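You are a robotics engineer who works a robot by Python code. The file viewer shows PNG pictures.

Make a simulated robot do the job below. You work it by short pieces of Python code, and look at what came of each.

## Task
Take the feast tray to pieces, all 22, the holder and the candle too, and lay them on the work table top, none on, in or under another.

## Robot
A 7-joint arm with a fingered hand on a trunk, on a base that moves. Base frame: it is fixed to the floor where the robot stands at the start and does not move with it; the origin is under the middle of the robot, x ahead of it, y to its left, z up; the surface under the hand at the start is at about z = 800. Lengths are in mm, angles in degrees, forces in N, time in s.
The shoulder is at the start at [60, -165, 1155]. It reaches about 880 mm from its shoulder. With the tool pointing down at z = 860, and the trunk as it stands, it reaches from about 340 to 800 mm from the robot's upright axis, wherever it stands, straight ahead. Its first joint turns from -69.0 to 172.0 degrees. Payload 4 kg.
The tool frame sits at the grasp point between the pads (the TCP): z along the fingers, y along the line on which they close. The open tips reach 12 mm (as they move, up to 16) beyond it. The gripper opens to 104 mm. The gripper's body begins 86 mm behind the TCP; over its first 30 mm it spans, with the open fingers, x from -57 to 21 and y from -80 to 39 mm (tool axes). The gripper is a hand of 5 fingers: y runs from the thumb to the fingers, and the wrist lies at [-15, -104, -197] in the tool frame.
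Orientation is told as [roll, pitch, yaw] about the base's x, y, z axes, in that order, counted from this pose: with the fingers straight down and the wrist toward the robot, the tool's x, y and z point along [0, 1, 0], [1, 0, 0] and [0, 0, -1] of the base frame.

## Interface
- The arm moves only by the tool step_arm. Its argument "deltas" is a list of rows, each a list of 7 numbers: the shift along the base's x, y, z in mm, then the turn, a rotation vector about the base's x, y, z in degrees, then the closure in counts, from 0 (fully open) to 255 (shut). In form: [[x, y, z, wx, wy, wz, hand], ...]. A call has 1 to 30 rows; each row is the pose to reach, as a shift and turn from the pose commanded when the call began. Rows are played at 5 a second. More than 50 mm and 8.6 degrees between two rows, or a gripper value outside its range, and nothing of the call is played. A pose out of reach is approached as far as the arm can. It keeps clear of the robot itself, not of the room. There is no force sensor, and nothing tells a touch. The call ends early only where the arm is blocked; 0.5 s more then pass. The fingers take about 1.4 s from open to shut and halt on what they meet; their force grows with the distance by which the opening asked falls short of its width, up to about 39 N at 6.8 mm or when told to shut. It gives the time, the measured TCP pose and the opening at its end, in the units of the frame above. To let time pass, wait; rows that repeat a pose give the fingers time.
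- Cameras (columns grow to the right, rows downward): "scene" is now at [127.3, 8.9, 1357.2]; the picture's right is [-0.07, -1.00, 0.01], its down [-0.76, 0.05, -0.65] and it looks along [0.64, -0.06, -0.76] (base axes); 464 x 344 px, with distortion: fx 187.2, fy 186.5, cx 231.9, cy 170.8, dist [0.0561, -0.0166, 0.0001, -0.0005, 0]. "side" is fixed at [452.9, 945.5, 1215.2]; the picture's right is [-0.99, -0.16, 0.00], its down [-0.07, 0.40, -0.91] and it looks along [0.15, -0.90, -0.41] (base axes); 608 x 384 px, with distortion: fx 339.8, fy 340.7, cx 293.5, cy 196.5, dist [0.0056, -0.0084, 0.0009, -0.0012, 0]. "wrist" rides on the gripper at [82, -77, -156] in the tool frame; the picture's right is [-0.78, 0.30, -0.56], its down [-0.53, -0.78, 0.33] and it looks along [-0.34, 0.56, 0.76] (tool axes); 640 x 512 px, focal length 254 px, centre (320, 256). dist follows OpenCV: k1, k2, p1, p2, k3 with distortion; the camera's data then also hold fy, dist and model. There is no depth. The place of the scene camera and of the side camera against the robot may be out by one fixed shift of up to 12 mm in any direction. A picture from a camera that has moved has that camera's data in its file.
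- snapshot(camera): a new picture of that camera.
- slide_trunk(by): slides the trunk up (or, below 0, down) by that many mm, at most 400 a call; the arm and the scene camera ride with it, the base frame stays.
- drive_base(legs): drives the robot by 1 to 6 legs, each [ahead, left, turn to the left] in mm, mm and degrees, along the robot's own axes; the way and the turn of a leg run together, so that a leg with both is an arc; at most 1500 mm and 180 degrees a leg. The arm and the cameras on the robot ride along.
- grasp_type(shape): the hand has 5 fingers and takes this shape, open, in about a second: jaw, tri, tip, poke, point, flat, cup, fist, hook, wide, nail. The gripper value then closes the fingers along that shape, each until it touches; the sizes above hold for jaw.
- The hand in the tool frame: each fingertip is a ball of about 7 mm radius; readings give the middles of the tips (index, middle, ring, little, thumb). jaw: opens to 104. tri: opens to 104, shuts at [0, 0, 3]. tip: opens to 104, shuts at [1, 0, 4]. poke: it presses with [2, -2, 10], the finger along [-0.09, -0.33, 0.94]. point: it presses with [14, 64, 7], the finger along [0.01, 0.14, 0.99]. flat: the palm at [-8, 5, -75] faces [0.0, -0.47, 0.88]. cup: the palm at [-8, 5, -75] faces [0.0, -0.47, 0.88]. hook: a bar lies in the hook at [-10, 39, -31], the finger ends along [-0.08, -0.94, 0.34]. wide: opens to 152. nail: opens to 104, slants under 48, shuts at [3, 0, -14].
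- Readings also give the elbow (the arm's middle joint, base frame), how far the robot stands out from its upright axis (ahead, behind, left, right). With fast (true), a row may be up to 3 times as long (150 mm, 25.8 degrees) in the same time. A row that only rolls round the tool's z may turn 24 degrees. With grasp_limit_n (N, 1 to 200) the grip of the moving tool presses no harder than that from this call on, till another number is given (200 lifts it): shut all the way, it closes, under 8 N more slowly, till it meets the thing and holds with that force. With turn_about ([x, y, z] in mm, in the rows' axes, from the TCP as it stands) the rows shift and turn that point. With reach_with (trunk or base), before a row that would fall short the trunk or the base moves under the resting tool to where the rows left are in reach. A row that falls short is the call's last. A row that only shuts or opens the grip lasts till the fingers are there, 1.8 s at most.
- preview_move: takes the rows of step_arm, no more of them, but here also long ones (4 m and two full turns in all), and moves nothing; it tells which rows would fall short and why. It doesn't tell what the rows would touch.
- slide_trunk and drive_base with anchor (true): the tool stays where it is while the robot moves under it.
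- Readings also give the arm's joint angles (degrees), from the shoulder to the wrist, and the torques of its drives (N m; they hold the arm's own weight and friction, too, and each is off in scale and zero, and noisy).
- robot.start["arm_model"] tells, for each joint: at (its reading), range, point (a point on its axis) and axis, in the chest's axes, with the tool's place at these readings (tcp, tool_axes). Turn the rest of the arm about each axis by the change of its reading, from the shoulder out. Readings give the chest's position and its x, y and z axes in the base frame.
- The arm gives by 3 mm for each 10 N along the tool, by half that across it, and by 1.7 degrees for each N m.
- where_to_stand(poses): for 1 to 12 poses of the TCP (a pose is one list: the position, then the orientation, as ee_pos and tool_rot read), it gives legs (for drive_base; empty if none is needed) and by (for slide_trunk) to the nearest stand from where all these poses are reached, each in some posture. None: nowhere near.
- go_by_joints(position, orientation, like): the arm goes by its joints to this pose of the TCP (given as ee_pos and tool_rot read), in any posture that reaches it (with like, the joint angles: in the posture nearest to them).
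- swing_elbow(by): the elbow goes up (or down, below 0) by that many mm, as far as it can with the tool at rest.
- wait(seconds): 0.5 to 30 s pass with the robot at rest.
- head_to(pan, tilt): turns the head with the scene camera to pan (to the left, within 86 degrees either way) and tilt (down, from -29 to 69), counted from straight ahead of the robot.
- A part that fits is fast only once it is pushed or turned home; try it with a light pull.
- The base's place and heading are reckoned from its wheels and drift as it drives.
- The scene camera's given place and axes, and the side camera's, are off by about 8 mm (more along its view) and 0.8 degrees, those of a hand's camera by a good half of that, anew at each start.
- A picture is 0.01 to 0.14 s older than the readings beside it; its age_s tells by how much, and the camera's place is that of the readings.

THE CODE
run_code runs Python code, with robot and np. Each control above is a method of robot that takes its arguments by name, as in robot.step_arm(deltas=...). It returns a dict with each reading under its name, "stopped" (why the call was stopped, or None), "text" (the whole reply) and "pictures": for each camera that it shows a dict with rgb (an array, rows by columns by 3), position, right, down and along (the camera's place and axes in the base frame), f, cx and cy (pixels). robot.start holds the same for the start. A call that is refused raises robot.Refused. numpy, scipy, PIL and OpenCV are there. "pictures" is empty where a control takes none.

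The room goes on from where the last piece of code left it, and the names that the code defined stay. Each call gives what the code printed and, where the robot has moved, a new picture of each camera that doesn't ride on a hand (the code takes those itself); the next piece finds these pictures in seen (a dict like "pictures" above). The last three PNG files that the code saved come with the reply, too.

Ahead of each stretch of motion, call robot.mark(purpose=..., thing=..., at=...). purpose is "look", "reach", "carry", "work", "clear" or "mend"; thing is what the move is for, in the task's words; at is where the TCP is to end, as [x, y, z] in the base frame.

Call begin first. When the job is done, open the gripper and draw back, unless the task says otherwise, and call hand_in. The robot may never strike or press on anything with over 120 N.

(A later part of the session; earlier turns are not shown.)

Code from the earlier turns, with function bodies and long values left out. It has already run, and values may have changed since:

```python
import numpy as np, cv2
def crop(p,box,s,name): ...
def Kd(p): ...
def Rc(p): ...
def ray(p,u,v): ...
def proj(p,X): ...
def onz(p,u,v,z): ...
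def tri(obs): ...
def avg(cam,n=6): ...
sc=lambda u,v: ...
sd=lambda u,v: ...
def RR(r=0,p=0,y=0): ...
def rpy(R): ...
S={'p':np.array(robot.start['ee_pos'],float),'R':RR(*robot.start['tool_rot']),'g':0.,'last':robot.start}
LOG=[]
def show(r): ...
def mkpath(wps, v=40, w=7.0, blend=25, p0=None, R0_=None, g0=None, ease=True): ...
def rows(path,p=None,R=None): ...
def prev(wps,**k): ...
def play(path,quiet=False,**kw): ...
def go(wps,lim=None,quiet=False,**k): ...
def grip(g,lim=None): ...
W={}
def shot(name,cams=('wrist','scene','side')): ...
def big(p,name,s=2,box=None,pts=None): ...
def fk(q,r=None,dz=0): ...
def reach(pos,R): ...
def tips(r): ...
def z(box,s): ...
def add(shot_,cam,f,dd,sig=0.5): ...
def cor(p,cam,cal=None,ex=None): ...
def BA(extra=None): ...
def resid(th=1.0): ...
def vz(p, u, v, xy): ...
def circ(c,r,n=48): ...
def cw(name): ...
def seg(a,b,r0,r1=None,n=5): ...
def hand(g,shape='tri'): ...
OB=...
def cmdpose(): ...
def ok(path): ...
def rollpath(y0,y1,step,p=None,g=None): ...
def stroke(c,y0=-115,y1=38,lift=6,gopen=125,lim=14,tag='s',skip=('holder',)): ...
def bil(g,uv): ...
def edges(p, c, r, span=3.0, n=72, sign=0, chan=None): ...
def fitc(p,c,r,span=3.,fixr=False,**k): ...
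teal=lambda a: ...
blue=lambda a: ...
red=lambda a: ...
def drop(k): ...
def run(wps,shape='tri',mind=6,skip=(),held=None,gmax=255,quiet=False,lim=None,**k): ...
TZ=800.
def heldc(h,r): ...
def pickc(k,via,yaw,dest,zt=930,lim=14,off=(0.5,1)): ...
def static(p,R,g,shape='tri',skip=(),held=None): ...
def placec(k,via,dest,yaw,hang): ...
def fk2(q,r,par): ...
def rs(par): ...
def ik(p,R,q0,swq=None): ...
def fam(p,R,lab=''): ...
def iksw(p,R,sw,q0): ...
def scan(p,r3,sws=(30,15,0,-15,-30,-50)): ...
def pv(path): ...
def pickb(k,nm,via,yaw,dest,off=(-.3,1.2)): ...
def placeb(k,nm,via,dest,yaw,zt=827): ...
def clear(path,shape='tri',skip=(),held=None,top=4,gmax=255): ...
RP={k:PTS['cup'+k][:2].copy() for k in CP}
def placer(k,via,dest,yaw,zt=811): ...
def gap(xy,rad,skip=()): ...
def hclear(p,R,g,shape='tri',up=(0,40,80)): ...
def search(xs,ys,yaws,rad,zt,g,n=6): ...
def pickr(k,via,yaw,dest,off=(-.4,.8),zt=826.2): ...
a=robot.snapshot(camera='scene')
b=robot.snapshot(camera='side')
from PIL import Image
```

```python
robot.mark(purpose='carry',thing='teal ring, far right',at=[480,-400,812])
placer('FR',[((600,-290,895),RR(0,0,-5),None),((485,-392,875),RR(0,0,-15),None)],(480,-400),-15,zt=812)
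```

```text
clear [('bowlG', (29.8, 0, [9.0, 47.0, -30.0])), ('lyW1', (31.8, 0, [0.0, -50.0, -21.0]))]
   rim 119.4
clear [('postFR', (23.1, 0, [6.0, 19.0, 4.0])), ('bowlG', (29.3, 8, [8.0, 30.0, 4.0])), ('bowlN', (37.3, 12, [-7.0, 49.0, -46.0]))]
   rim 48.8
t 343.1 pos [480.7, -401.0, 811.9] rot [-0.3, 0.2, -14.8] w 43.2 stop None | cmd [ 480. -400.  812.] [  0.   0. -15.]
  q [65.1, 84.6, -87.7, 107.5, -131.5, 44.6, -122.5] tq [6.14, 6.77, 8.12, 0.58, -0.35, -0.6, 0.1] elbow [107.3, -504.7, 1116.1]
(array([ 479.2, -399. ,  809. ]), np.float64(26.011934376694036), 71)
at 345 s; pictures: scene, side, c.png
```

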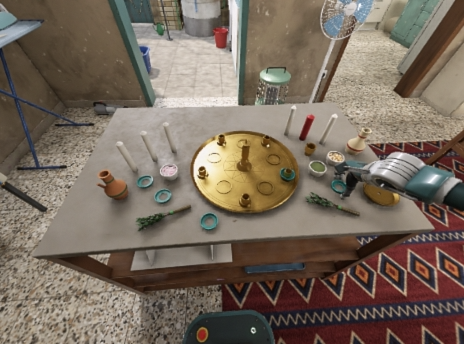

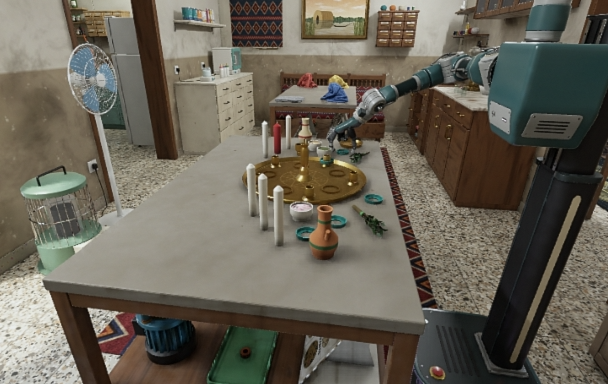

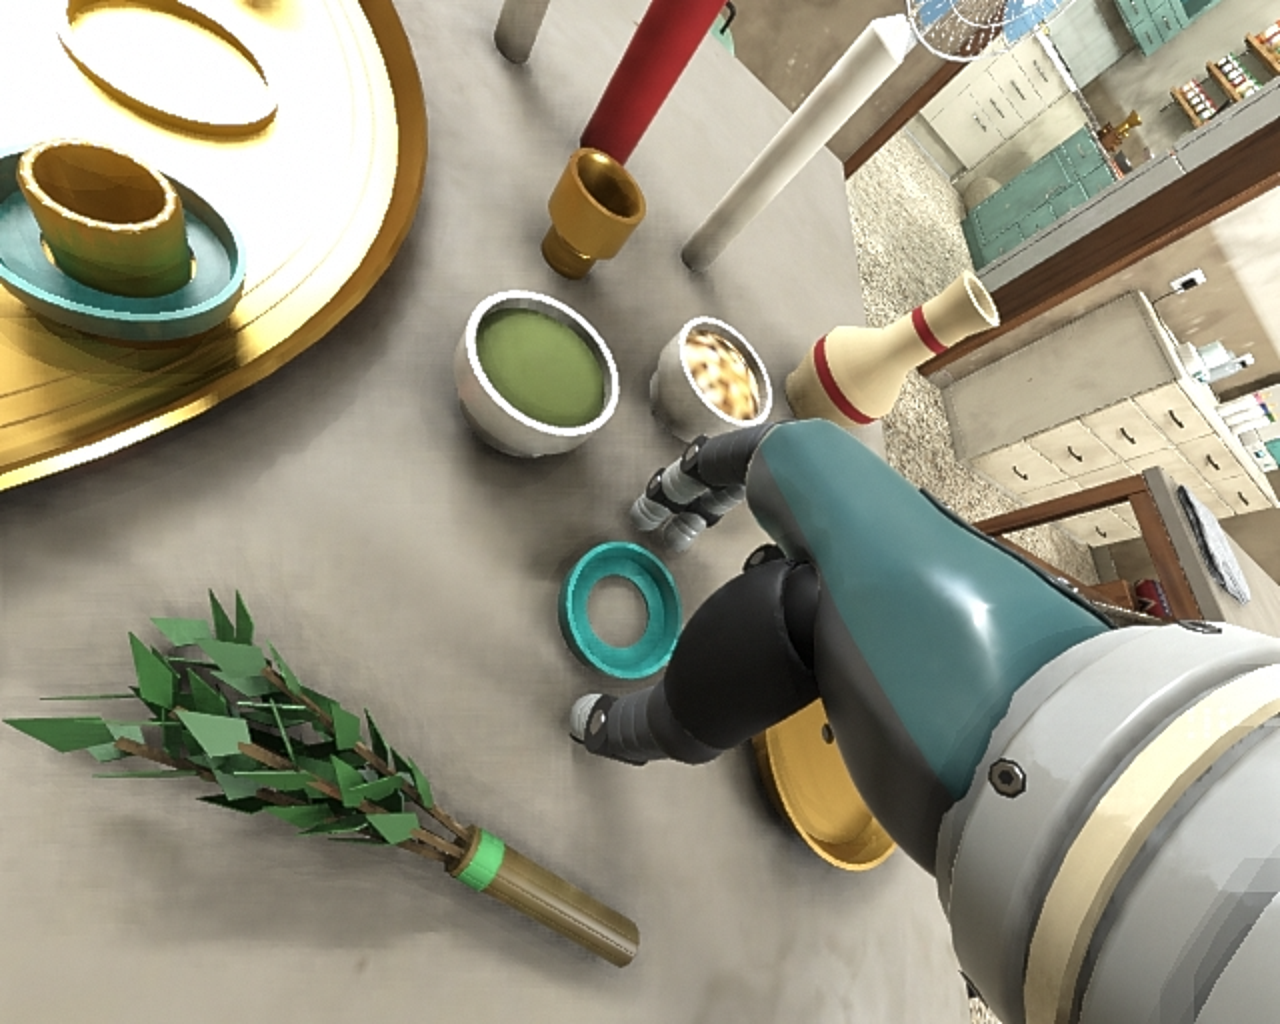

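```python
print(fitc(cw('rFR3'),(*RP['R'],826),26.3,5,sign=-1,chan=teal))
search(range(350,540,10),range(-300,-50,10),(-45,-30,-15,0,15),26.4,812,88)
```

```text
(array([ 530.4, -229.5,  826. ]), np.float64(25.671553253341763), 32)
(np.float64(20.7), 370, -200, -45, 22, 16) every row is in reach
(np.float64(11.8), 370, -240, 15, 22, 9) every row is in reach
at 345 s; pictures: scene, side
```

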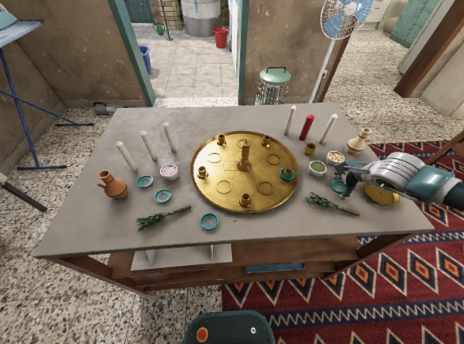

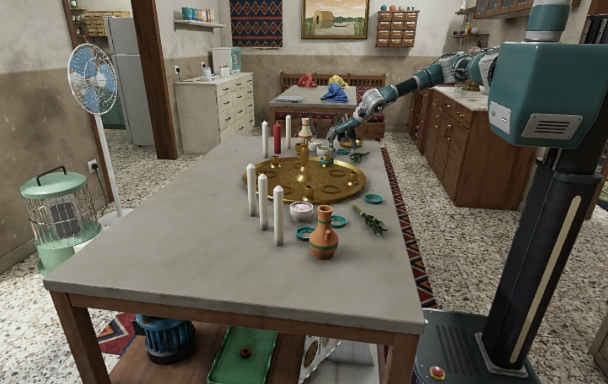

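```python
p=S['p'].copy()
pickr('R',[(p+[0,0,4],None,None,6),(p+[0,0,60],None,None)],-23,(370,-200))
```

```text
clear [('ringFR', (6.7, 0, [0.0, -41.0, 3.0])), ('cupR', (6.9, 9, [0.0, -41.0, 3.0])), ('tray', (12.2, 9, [8.0, 41.0, 4.0]))]
   rim 18.2
t 347.4 pos [531.4, -229.8, 825.6] rot [-0.1, -0.4, -22.7] w 68.1 stop None | cmd [ 530.2 -228.2  826.2] [  0.   0. -23.]
  q [70.8, 60.6, -88.4, 112.5, -141.7, 73.2, -95.2] tq [9.01, 3.7, 8.03, 1.05, -0.61, -0.2, 0.03] elbow [234.3, -450.7, 1077.6]
t 348.9 pos [531.4, -230.3, 825.7] rot [-0.1, -0.3, -22.7] w 42.8 stop None | cmd [ 530.2 -228.2  826.2] [  0.   0. -23.]
  q [70.8, 60.6, -88.4, 112.6, -141.7, 73.2, -95.2] tq [9.07, 2.77, 7.71, 1.21, -0.53, -0.23, 0.05] elbow [232.0, -451.4, 1077.3]
  tips [[8.5, 28.8, 4.3], [-8.6, 25.8, 4.0], [-25.1, -7.1, -56.6], [-35.3, -7.6, -62.7], [-0.2, -32.7, 3.2]]
t 350.3 pos [531.4, -229.9, 870.6] rot [-0.1, -0.3, -22.7] w 41.9 stop None | cmd [ 530.2 -228.2  871.2] [  0.   0. -23.]
  q [74.8, 61.9, -85.5, 115.0, -136.5, 77.5, -98.2] tq [9.47, 2.71, 8.03, 0.91, -0.5, -0.19, -0.02] elbow [233.8, -455.4, 1095.6]
[[8.9, 26.6, 4.3], [-9.6, 24.4, 3.9], [-24.7, -5.9, -65.0], [-37.3, -5.2, -69.9], [-0.2, -32.7, 3.2]]
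at 350 s; pictures: scene, side, a.png
```

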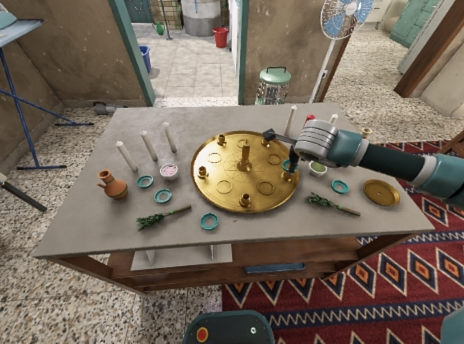

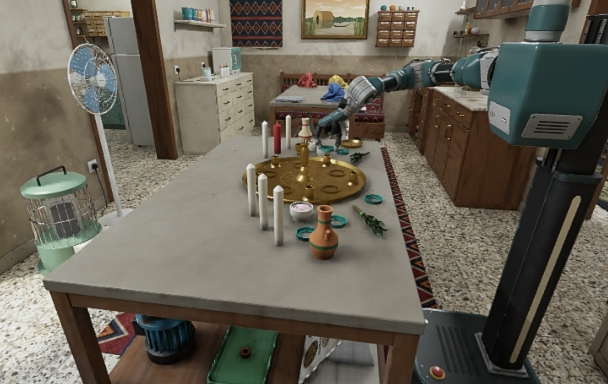

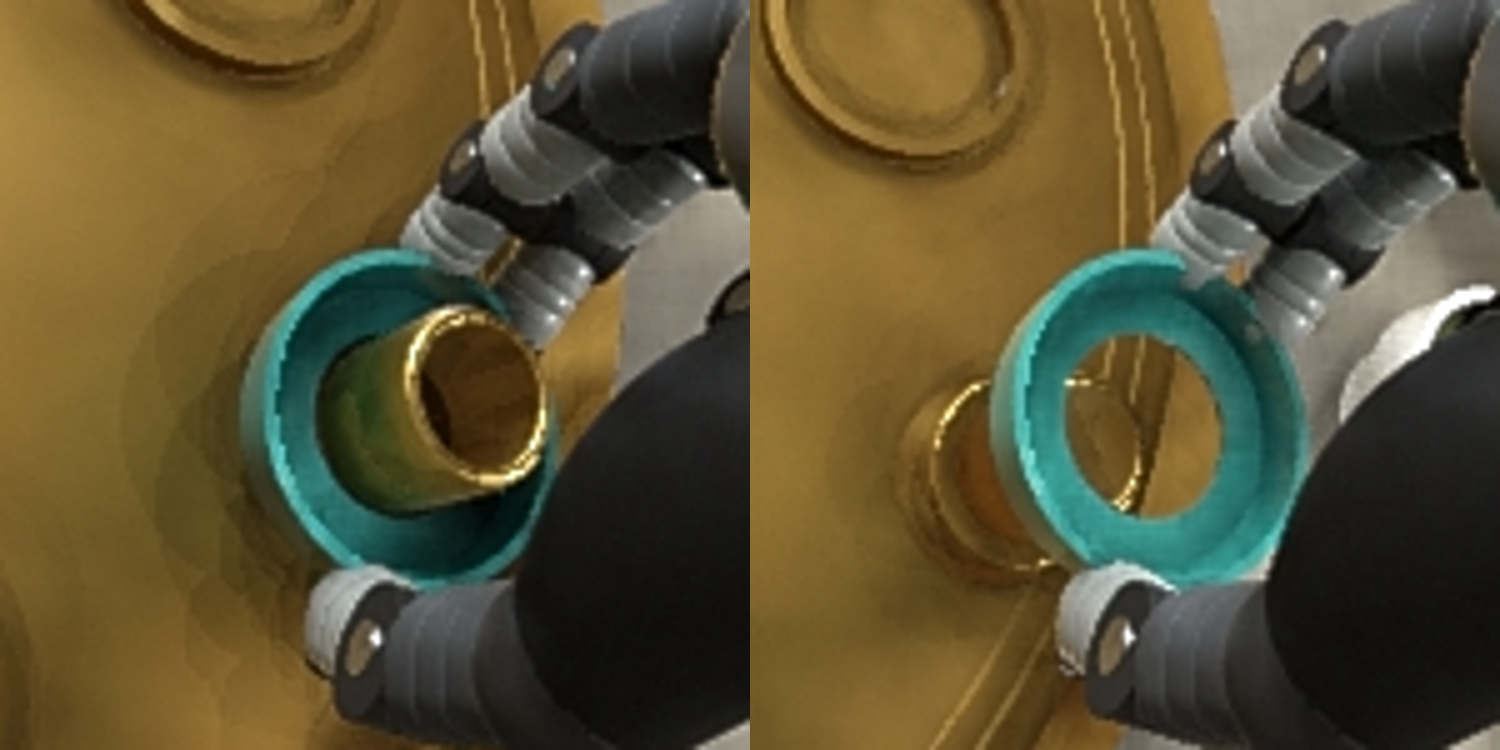

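```python
placer('R',[((385,-203,873),RR(0,0,-45),None)],(370,-200),-45,zt=812)
```

```text
clear [('lyW5', (16.2, 0, [-8.0, 51.0, -30.0])), ('lyW4', (25.6, 0, [-8.0, 51.0, -30.0]))]
   rim 26.1
clear [('postR', (21.5, 0, [8.0, 30.0, 4.0])), ('lyW5', (22.6, 8, [-8.0, 44.0, -30.0])), ('tray', (26.3, 8, [21.0, -1.0, 4.0]))]
   rim 25.5
t 352.4 pos [371.4, -202.4, 812.1] rot [-0.2, -0.1, -44.7] w 41.9 stop None | cmd [ 370. -200.  812.] [  0.   0. -45.]
  q [63.5, 61.5, -93.4, 138.4, -148.8, 102.7, -57.4] tq [7.12, 4.22, 5.41, 1.74, -0.37, 0.22, 0.04] elbow [219.1, -454.8, 1056.7]
(array([ 373.1, -199.1,  809. ]), np.float64(26.26524545216213), 71)
at 354 s; pictures: scene, side, c.png
```

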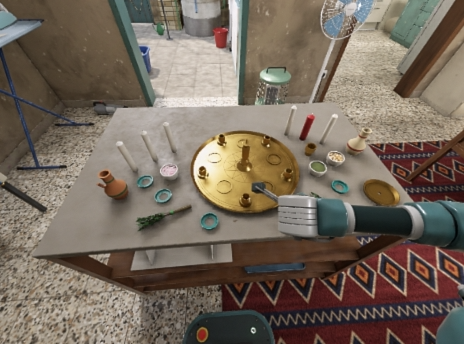

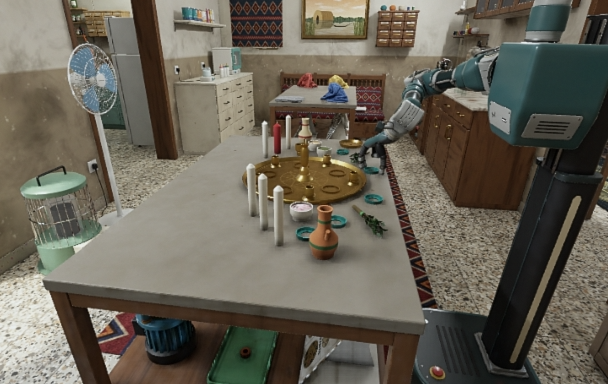

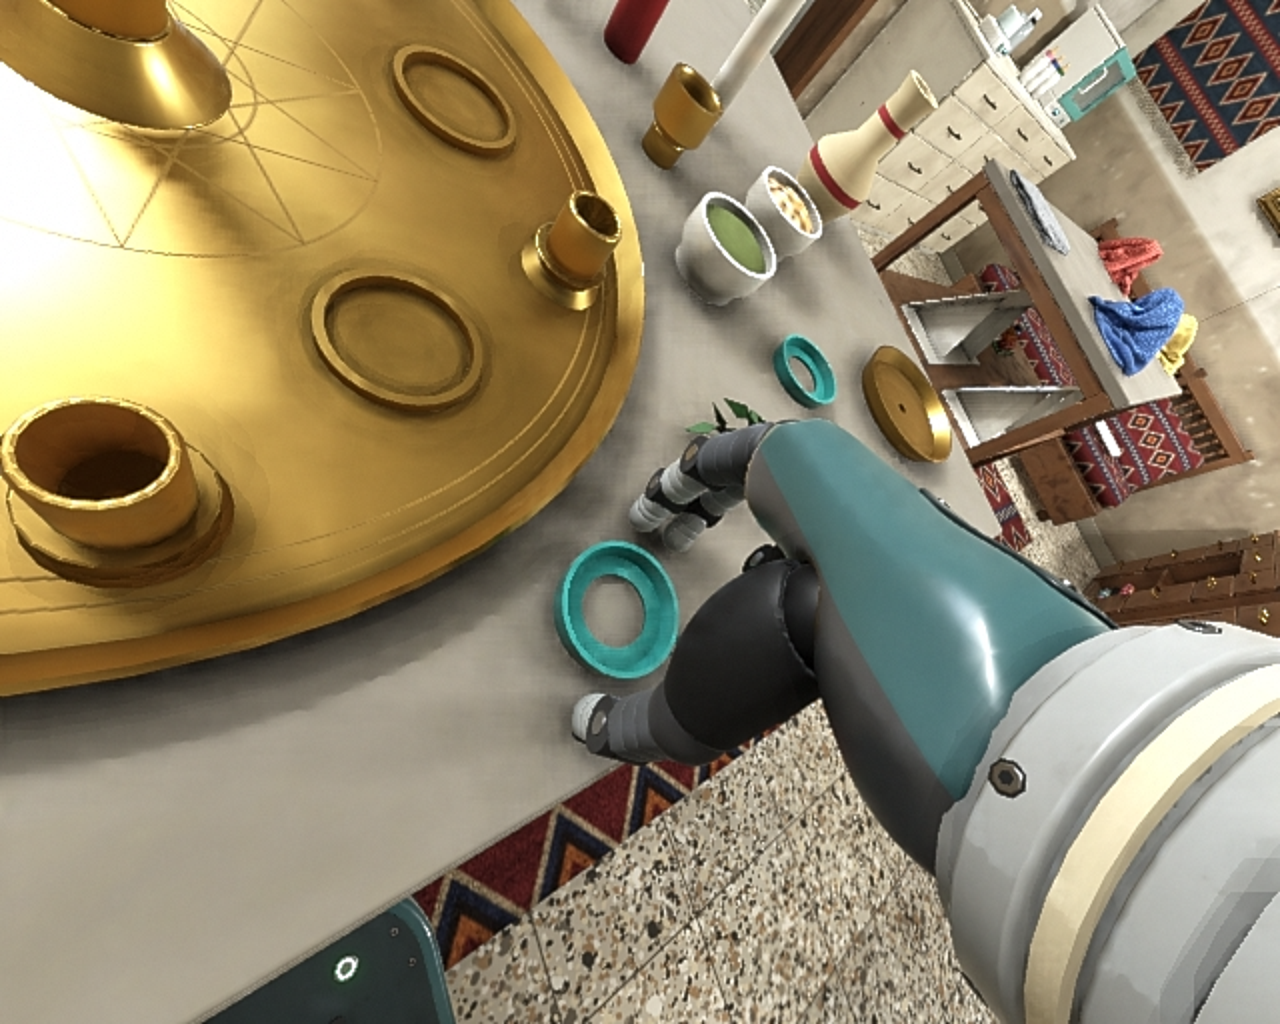

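```python
A=avg('side',8)
big(A,'a.png',14,(275,125,335,200))
print([ (l['fingertips'],l['width']) for l in LOG[-3:]])
```

```text
[([[8.9, 26.6, 4.3], [-9.6, 24.4, 3.9], [-24.7, -5.9, -65.0], [-37.3, -5.2, -69.9], [-0.2, -32.7, 3.2]], 41.9), ([[8.9, 26.6, 4.3], [-9.6, 24.4, 3.9], [-25.0, -5.2, -64.9], [-37.0, -6.3, -71.0], [-0.2, -32.7, 3.2]], 41.9), ([[9.1, 41.0, 4.3], [-9.4, 41.4, 3.8], [-25.1, -7.0, -55.9], [-37.3, -8.0, -62.9], [-1.1, -41.5, 2.6]], 67.2)]
at 354 s; pictures: a.png
```

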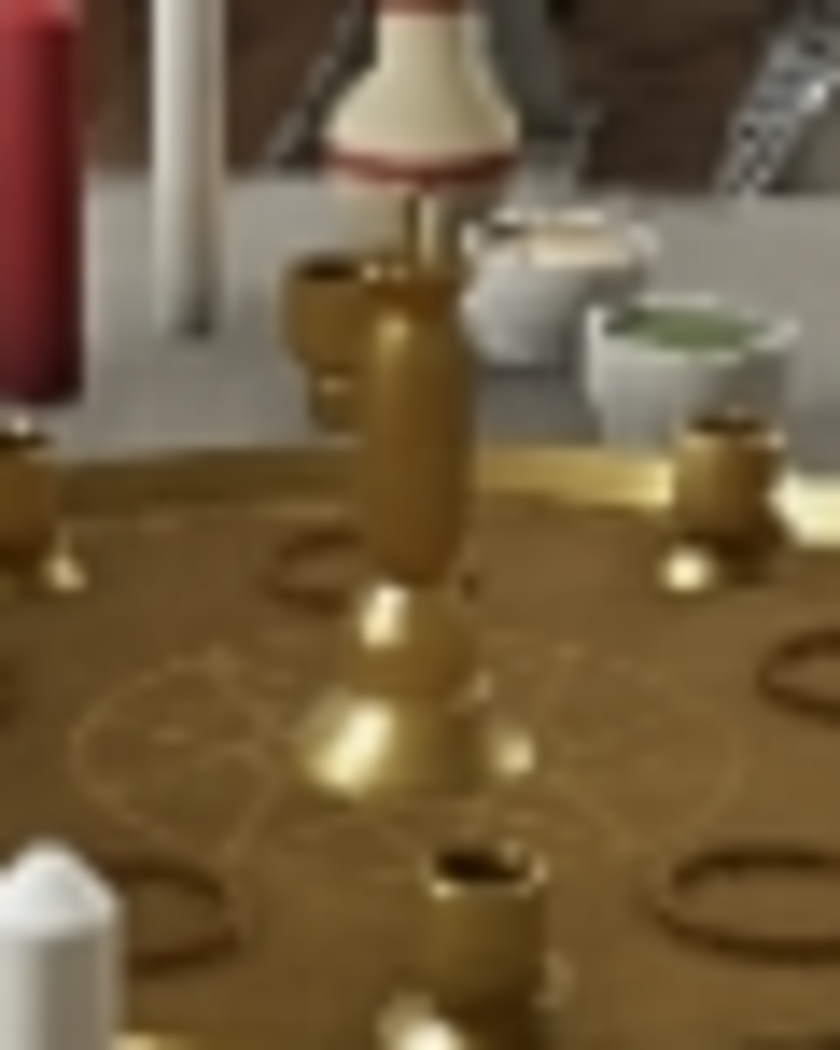

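```python
for l in LOG:
    p=l['ee_pos']
    if abs(p[0]-591)<8 and abs(p[1]+82)<8: print(l['t'],p,l['tool_rot'],l['width'],l['joint_torques'] if 'joint_torques' in l else l.get('joint torques'))
p=S['p'].copy();c=np.array([591.5,-82,903])
wps=[(p+[0,0,4],None,None,6),(p+[0,0,70],None,None),((540,-100,965),RR(0,0,-110),115),((591.5,-82,962),RR(0,0,-128),125),(c,None,135,20)]
path=mkpath(wps);print(len(path));print(clear(path,skip=('table',)))
pp=path+rollpath(-128,39,12,p=c,g=135)
idx=np.linspace(0,len(pp)-1,30).round().astype(int)
print(robot.preview_move(deltas=rows([pp[i] for i in idx]))['text'])
```

```text
4.3 [590.9, -80.8, 1114.4] [-0.1, -0.2, -0.1] 64.8 [11.42, -2.27, 7.94, -1.27, -0.52, -0.58, 0.09]
5.4 [591.9, -82.3, 1034.6] [-0.1, -0.2, 0.0] 53.5 [11.73, -0.82, 8.22, -1.53, -0.5, -0.53, 0.03]
7.6 [592.3, -82.2, 1034.6] [-0.1, -0.2, 0.0] 21.3 [11.6, -1.2, 8.52, -0.94, -0.46, -0.41, 0.04]
9.0 [591.9, -82.2, 1085.5] [-0.1, -0.2, -0.1] 19.7 [11.83, -2.1, 8.72, -1.57, -0.49, -0.51, -0.01]
19.0 [591.6, -81.9, 1005.8] [-0.1, 0.0, 0.0] 58.3 [11.78, -1.42, 8.32, -1.25, -0.45, -0.36, 0.02]
20.2 [592.9, -82.0, 959.2] [0.0, 0.0, 0.0] 58.3 [11.44, -1.23, 8.44, -0.94, -0.43, -0.37, 0.02]
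22.0 [593.1, -81.8, 958.7] [0.0, 0.0, 0.0] 30.5 [11.75, -0.24, 8.12, -0.21, -0.26, -0.13, -0.03]
22.9 [591.2, -81.8, 962.0] [-0.1, 0.5, 0.1] 27.4 [15.82, 0.43, 12.99, -0.79, -0.92, -0.17, 0.0]
24.9 [591.2, -81.0, 963.7] [0.1, 0.2, 43.7] 27.4 [14.95, 0.24, 13.38, -1.07, 0.12, -1.84, -1.27]
25.9 [591.0, -81.2, 958.9] [0.0, 0.1, 43.8] 44.2 [11.56, -0.65, 8.71, -0.41, 0.08, -0.87, -1.82]
28.9 [591.2, -81.5, 959.4] [0.0, -0.2, -109.8] 54.0 [13.61, 0.67, 5.57, -2.14, -0.11, 0.55, 0.08]
30.5 [591.4, -81.7, 959.2] [0.1, -0.2, -109.9] 31.1 [13.64, 0.3, 5.21, -2.23, -0.25, 0.54, 0.07]
34.4 [591.6, -82.0, 961.4] [-0.3, -0.3, 36.3] 27.8 [13.34, -3.89, 11.37, -0.2, 0.43, -1.93, 0.2]
35.1 [593.3, -83.0, 961.6] [-0.4, 0.0, 36.4] 27.0 [15.04, -2.85, 14.1, -0.34, 0.73, -2.11, 0.22]
36.8 [590.7, -81.7, 959.3] [-0.2, -0.1, 36.2] 53.0 [11.53, -2.24, 8.45, -1.38, -0.08, -0.81, 0.04]
40.3 [592.7, -80.7, 961.5] [0.1, 0.0, -114.7] 53.0 [13.78, 0.73, 5.12, -1.69, -0.18, 0.64, 0.01]
42.0 [591.7, -81.8, 959.8] [0.1, 0.0, -114.7] 29.1 [14.33, -0.22, 5.84, -1.76, -0.16, 0.17, 0.03]
45.4 [593.1, -81.0, 963.0] [0.0, 0.0, 37.9] 26.9 [14.83, -2.82, 14.6, -0.78, 0.65, -2.49, 0.15]
47.1 [592.7, -82.7, 961.2] [-0.1, -0.1, 37.9] 53.7 [11.49, -2.08, 8.73, -0.92, -0.04, -0.88, 0.05]
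50.9 [592.0, -82.6, 962.6] [0.2, 0.2, -127.5] 53.7 [14.07, 0.55, 4.66, -2.14, -0.1, 0.7, 0.07]
52.6 [592.7, -81.4, 961.3] [0.2, 0.1, -127.7] 28.7 [14.79, 0.93, 5.0, -1.33, 0.04, 0.51, 0.04]
56.2 [592.5, -83.2, 965.5] [-0.3, 0.0, 39.2] 26.2 [15.1, -1.48, 13.42, -1.66, 0.18, -1.8, 0.09]
57.3 [591.6, -81.7, 962.8] [-0.3, -0.1, 39.3] 36.6 [11.56, -1.16, 8.23, -1.52, 0.08, -0.92, -0.02]
60.5 [591.1, -81.6, 962.6] [0.2, 0.1, -127.9] 53.0 [13.83, 0.07, 4.33, -1.93, -0.18, 0.53, -0.02]
63.0 [592.6, -82.4, 962.4] [0.2, 0.1, -127.6] 29.4 [16.0, 1.95, 4.88, -1.89, -0.37, 1.21, 0.15]
66.6 [593.1, -83.4, 966.2] [0.0, -0.3, 39.4] 28.6 [14.69, -2.21, 13.98, -0.82, 0.67, -2.01, 0.14]
68.3 [593.1, -82.9, 961.1] [0.1, -0.1, 39.4] 52.5 [12.23, -1.46, 8.53, -0.92, 0.03, -0.82, 0.02]
72.1 [592.1, -82.4, 961.2] [-0.1, -0.2, -127.7] 52.5 [13.94, 0.47, 4.55, -1.86, -0.07, 0.64, 0.03]
73.9 [592.0, -82.0, 960.9] [-0.1, -0.2, -127.7] 29.9 [14.68, 1.3, 4.79, -1.79, 0.02, 0.73, 0.02]
77.7 [592.9, -82.2, 965.1] [-0.2, -0.2, 39.1] 27.8 [14.58, -1.47, 12.75, -2.34, -0.26, -1.76, 0.03]
79.4 [591.6, -82.1, 962.9] [-0.1, 0.1, 39.2] 52.8 [11.94, -1.4, 8.06, -0.94, -0.07, -0.87, 0.09]
83.2 [592.1, -82.3, 962.0] [0.2, 0.1, -127.5] 52.9 [13.99, 0.56, 4.52, -2.03, -0.12, 0.75, 0.02]
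85.0 [592.3, -82.4, 961.7] [0.2, 0.1, -127.5] 29.7 [14.58, 0.86, 4.66, -1.63, 0.02, 0.77, 0.01]
88.6 [592.8, -82.6, 966.6] [-0.5, -0.2, 39.5] 28.1 [15.22, 0.05, 13.12, -3.02, -0.36, -1.79, 0.0]
90.3 [591.7, -82.6, 963.5] [-0.1, -0.1, 39.2] 52.7 [11.73, -1.86, 8.26, -1.4, 0.07, -0.87, -0.03]
94.0 [591.7, -82.8, 963.6] [-0.1, -0.1, -127.7] 52.6 [13.87, 0.14, 4.31, -2.18, -0.13, 0.66, 0.03]
95.8 [592.2, -83.0, 963.6] [-0.1, -0.2, -127.7] 29.8 [14.53, 0.13, 4.8, -2.31, -0.27, 0.31, 0.04]
99.4 [593.8, -82.6, 967.2] [-0.1, -0.3, 39.4] 26.9 [15.17, -1.75, 13.61, -1.49, 0.34, -1.95, 0.12]
100.5 [592.9, -82.0, 964.9] [-0.3, 0.2, 39.2] 37.9 [11.56, -1.69, 8.11, -1.17, 0.09, -0.89, -0.01]
103.7 [593.9, -81.9, 965.6] [0.3, -0.1, -128.2] 53.7 [14.15, 0.5, 4.37, -1.8, -0.12, 0.56, 0.04]
105.5 [593.5, -83.1, 964.4] [0.3, 0.0, -127.9] 30.0 [14.66, 1.25, 4.59, -1.89, -0.07, 0.65, 0.01]
109.1 [592.7, -82.3, 968.3] [-0.6, -0.1, 39.6] 27.7 [15.3, 0.14, 12.63, -2.78, -0.32, -1.78, -0.06]
110.8 [592.0, -81.8, 965.4] [-0.1, -0.1, 39.3] 53.2 [12.13, -1.45, 8.09, -1.29, 0.0, -0.91, 0.06]
114.7 [592.5, -83.1, 964.7] [0.2, 0.1, -127.7] 52.8 [13.98, 0.19, 4.53, -1.96, -0.16, 0.65, 0.04]
116.5 [591.9, -82.4, 963.8] [0.2, 0.0, -127.6] 30.2 [15.18, 1.03, 4.39, -2.24, -0.14, 0.69, 0.06]
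120.7 [592.8, -81.9, 970.8] [-0.1, -0.1, 39.0] 29.2 [12.29, -1.4, 8.52, -1.25, 0.01, -0.88, 0.11]
123.1 [590.8, -81.8, 1022.4] [-0.4, -0.2, 20.4] 28.9 [12.26, -2.84, 8.44, -2.13, -0.26, -0.76, 0.04]
191.0 [597.0, -77.4, 1030.2] [0.2, -0.2, -4.9] 44.2 [11.49, -1.33, 8.37, -1.11, -0.46, -0.35, 0.02]
193.3 [593.5, -77.8, 975.5] [0.2, -0.1, -4.9] 128.7 [12.29, 0.07, 8.72, -0.61, -0.56, -0.37, 0.01]
194.8 [591.7, -79.0, 928.2] [0.2, -0.2, -4.9] 124.2 [11.47, -0.6, 8.47, -0.51, -0.57, -0.43, 0.03]
196.7 [592.6, -78.8, 931.3] [0.2, -0.1, -4.9] 97.9 [11.06, -0.18, 7.14, -0.32, -0.23, -0.25, 0.0]
198.1 [592.3, -79.4, 969.7] [0.1, -0.2, -4.9] 93.9 [12.34, -0.79, 8.92, -0.82, -0.65, -0.43, 0.01]
19
clear [('ringR', (6.7, 0, [0.0, -41.0, 3.0])), ('stem', (10.0, 18, [0.0, -31.0, 3.0])), ('stud', (13.7, 18, [-25.0, -1.0, -46.0])), ('lyW5', (16.2, 0, [-8.0, 51.0, -30.0]))]
   rim 26.2
6.7
every row is in reach
fingertips at the last pose, as now bent (base frame): [[618.0, -50.0, 899.0], [629.0, -64.0, 899.0], [602.0, -107.0, 959.0], [609.0, -117.0, 966.0], [560.0, -111.0, 900.0]]
at 354 s; pictures: scene, side
```

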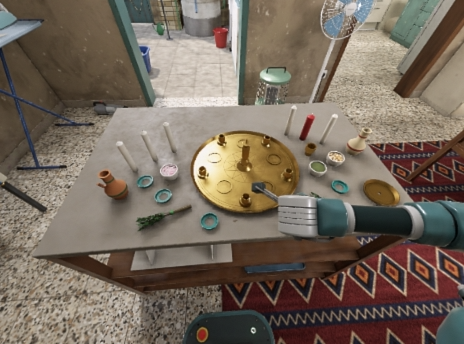

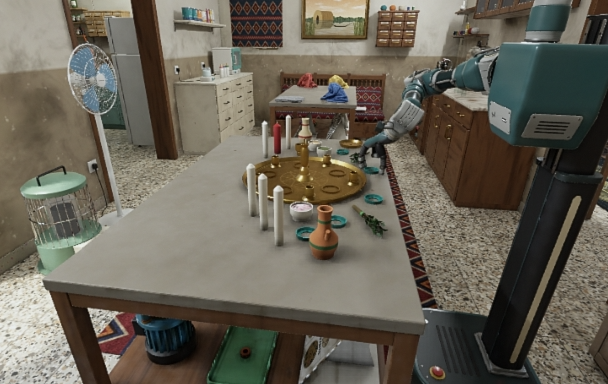

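```python
robot.mark(purpose='reach',thing='stem',at=[591.5,-82,903])
r=run(wps[:-1],skip=('table',),mind=4)
d=shot('st0');pc=cw('st0')
P=np.r_[circ((591.5,-82,921),13.5),circ((591.5,-82,803),26),circ((591.5,-82,937),4)]
big(pc,'a.png',4,(150,150,450,450),P);big(pc,'b.png',2)
```

```text
clear [('ringR', (6.7, 0, [0.0, -41.0, 3.0])), ('lyW5', (16.2, 0, [-8.0, 51.0, -30.0])), ('stud', (20.5, 14, [0.0, -34.0, 3.0]))]
   rim 26.2
t 357.7 pos [591.9, -82.9, 961.1] rot [0.0, -0.2, -127.6] w 53.3 stop None | cmd [591.5 -82.  962. ] [   0.    0. -128.]
  q [102.6, 6.1, -117.5, 49.8, -71.9, 115.2, -15.8] tq [14.46, 1.44, 4.67, -1.88, -0.15, 0.59, 0.06] elbow [394.9, -183.6, 1202.7]
at 358 s; pictures: scene, side, a.png, b.png
```

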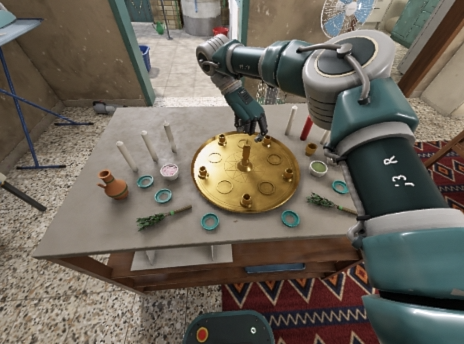

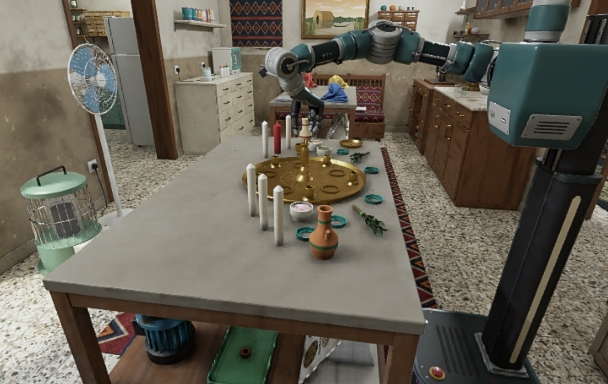

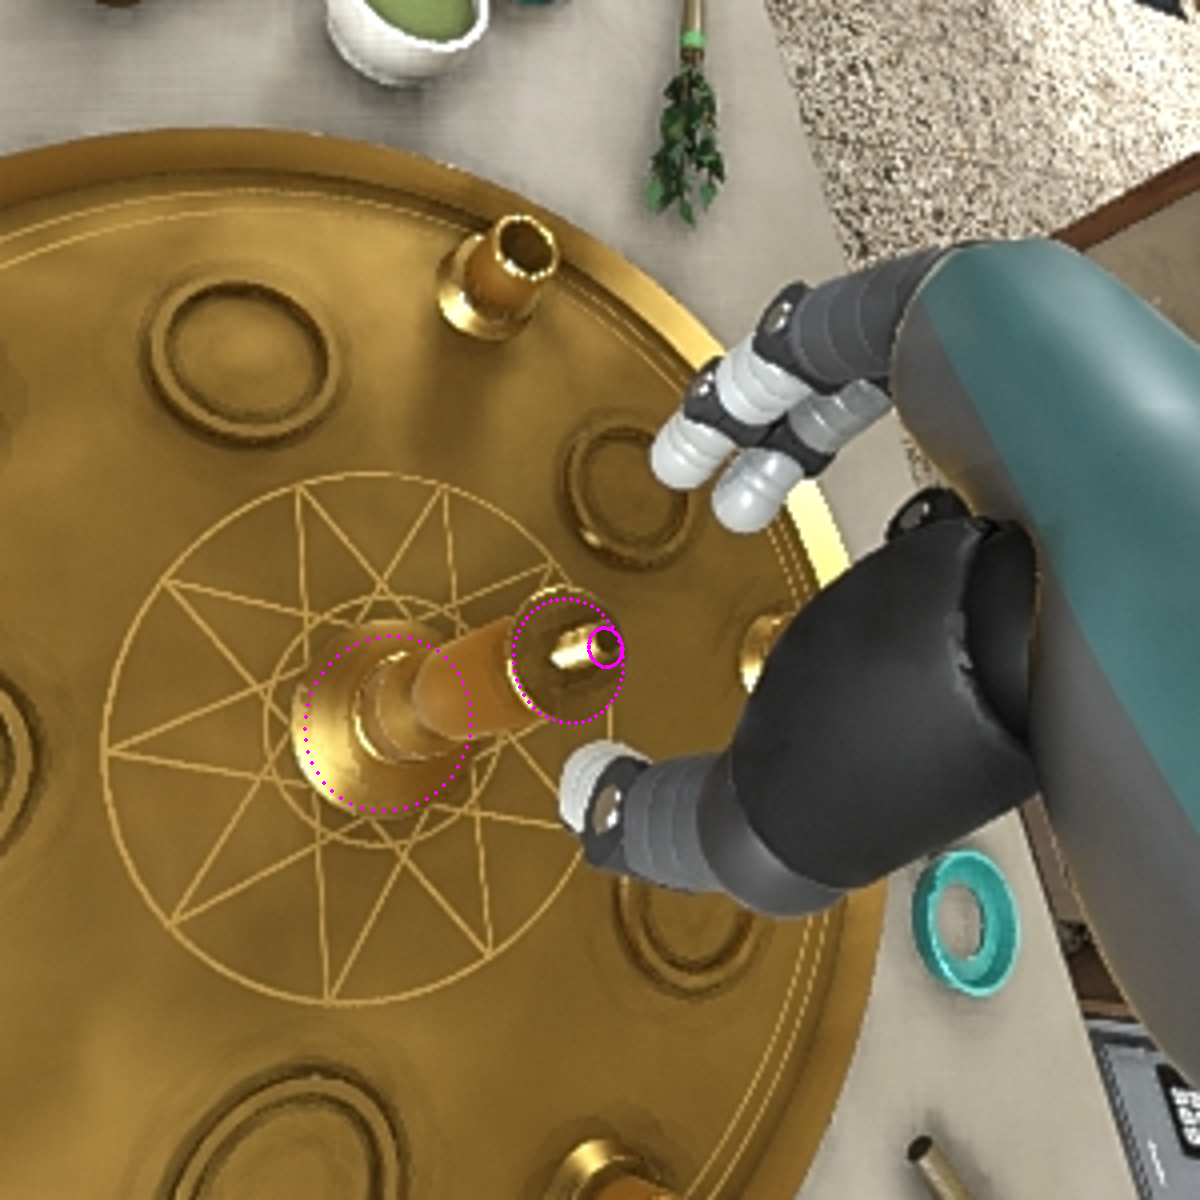

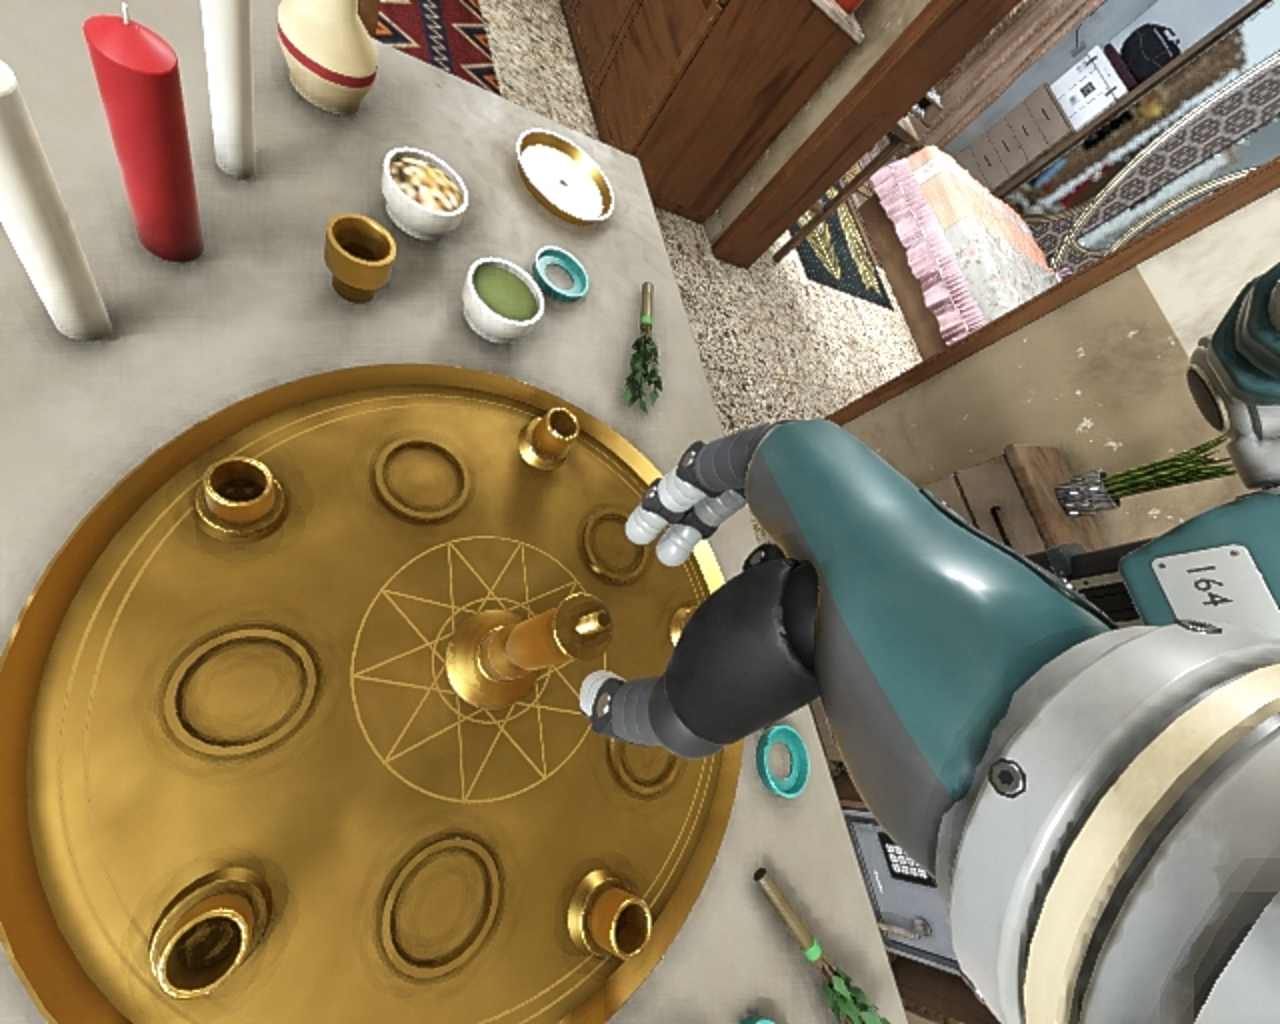

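```python
c=np.array([591.8,-82.3,903])
r=run([(c,None,135,20)],skip=('table',),mind=4)
r=grip(255,lim=14);shot('st1');z0=r['ee_pos'][2]
robot.mark(purpose='work',thing='stem',at=list(c+[0,0,3.5]))
path=ok(rollpath(-128,39,12,p=c+[0,0,3.5]));r=play(path);print(r['fingertips'],z0)
shot('st2')
im=Image.new('RGB',(1600,800))
im.paste(big(W['st1']['wrist'],None,4,(200,180,400,380)),(0,0));im.paste(big(W['st2']['wrist'],None,4,(200,180,400,380)),(800,0));im.save('a.png')
im=Image.new('RGB',(1600,640))
im.paste(big(W['st1']['side'],None,5,(230,100,390,228)),(0,0));im.paste(big(W['st2']['side'],None,5,(230,100,390,228)),(800,0));im.save('b.png')
```

```text
clear [('stem', (9.9, 4, [0.0, -31.0, 3.0])), ('stud', (13.4, 4, [-25.0, -1.0, -46.0])), ('stemf', (72.1, 4, [0.0, -31.0, 3.0]))]
   rim 177.0
t 359.5 pos [590.7, -84.1, 902.7] rot [0.0, -0.1, -127.5] w 48.9 stop None | cmd [591.8 -82.3 903. ] [   0.    0. -128.]
  q [97.3, 5.7, -118.5, 49.3, -74.0, 110.5, -14.7] tq [13.91, -0.02, 4.53, -1.88, -0.04, 0.67, 0.03] elbow [397.5, -179.9, 1170.7]
t 361.3 pos [591.4, -83.0, 901.9] rot [0.0, -0.1, -127.5] w 18.8 stop None | cmd [591.8 -82.3 903. ] [   0.    0. -128.]
  q [97.3, 5.6, -118.5, 49.2, -74.0, 110.5, -14.7] tq [14.41, 0.89, 4.28, -2.02, -0.19, 0.89, 0.09] elbow [397.5, -179.9, 1170.7]
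  tips [[8.9, 14.7, 3.8], [-8.8, 15.0, 4.4], [-24.5, -7.0, -58.0], [-36.0, -8.3, -64.7], [0.6, -19.4, 3.2]]
t 364.8 pos [589.5, -80.5, 907.1] rot [-0.5, -0.1, 39.4] w 5.9 stop None | cmd [591.8 -82.3 906.5] [ 0.  0. 39.]
  q [108.2, 41.8, -122.8, 96.4, -87.7, 32.3, -164.4] tq [11.96, 0.13, 7.52, -4.12, -0.95, -0.87, -0.15] elbow [314.9, -375.9, 1210.4]
[[8.6, 6.2, 2.1], [-9.7, 3.5, -0.3], [-24.5, -5.0, -65.6], [-37.2, -6.5, -70.0], [2.9, -3.4, -0.4]] 901.9
at 365 s; pictures: scene, side, a.png, b.png
```

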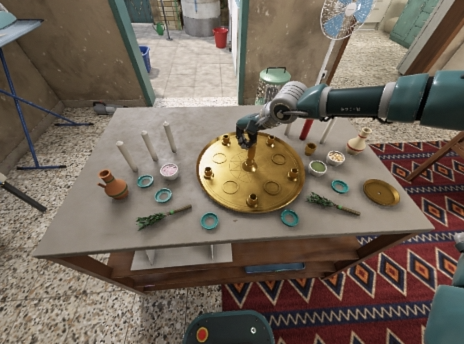

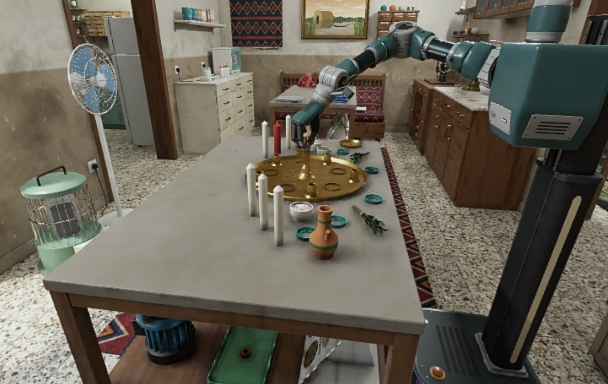

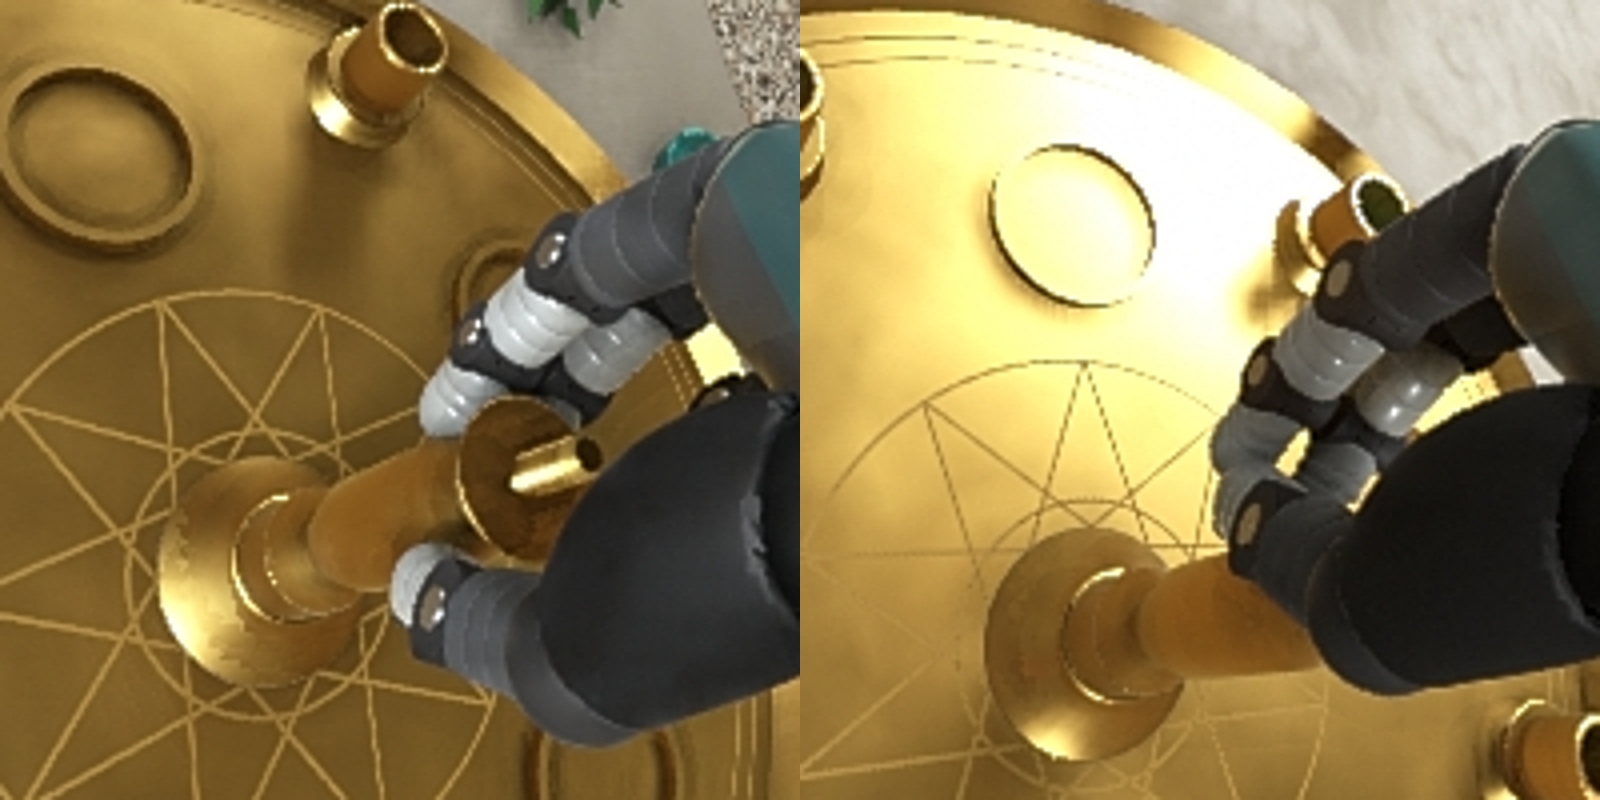

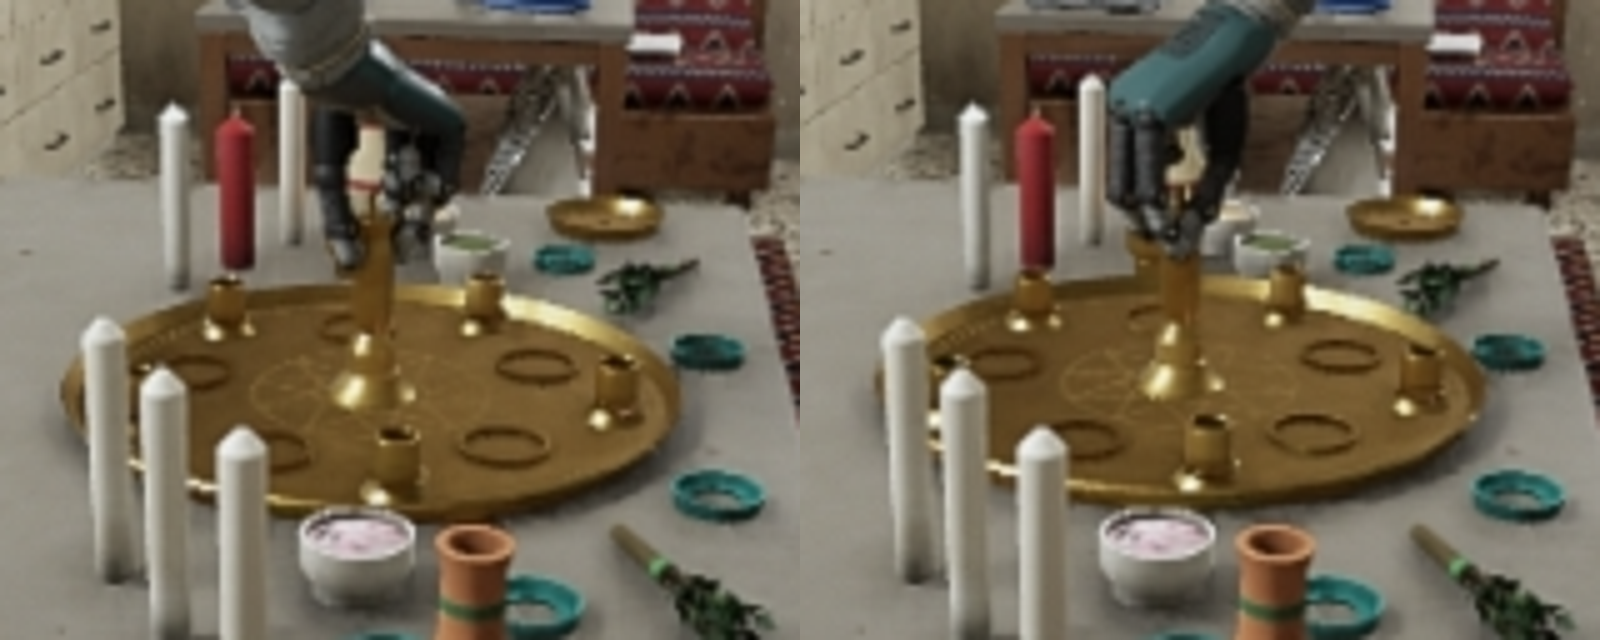

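```python
pc=cw('st2');big(pc,'b.png',2)
def topview(pc,z,c,half=260,s=2.0):
    n=int(2*half*s);xs=c[0]+half-(np.arange(n)+.5)/s;ys=c[1]+half-(np.arange(n)+.5)/s
    X,Y=np.meshgrid(xs,ys,indexing='ij');P=np.c_[X.ravel(),Y.ravel(),np.full(X.size,z)]
    uv=np.array(proj(pc,P),np.float32).reshape(n,n,2)
    front=((P-np.array(pc['position']))@np.array(pc['along'])>5).reshape(n,n)
    im=cv2.remap(pc['rgb'],uv[...,0],uv[...,1],cv2.INTER_CUBIC);im[~front]=0
    return Image.fromarray(im)
import cv2
im=Image.new('RGB',(2080,1040))
im.paste(topview(cw('st0'),803,(592,-82)),(0,0));im.paste(topview(pc,803,(592,-82)),(1040,0));im.save('a.png')
im=Image.new('RGB',(1600,700))
im.paste(big(W['st0']['scene'],None,5,(170,105,330,245)),(0,0));im.paste(big(avg('scene',6),None,5,(170,105,330,245)),(800,0));im.save('c.png')
```

```text
at 365 s; pictures: b.png, c.png
```

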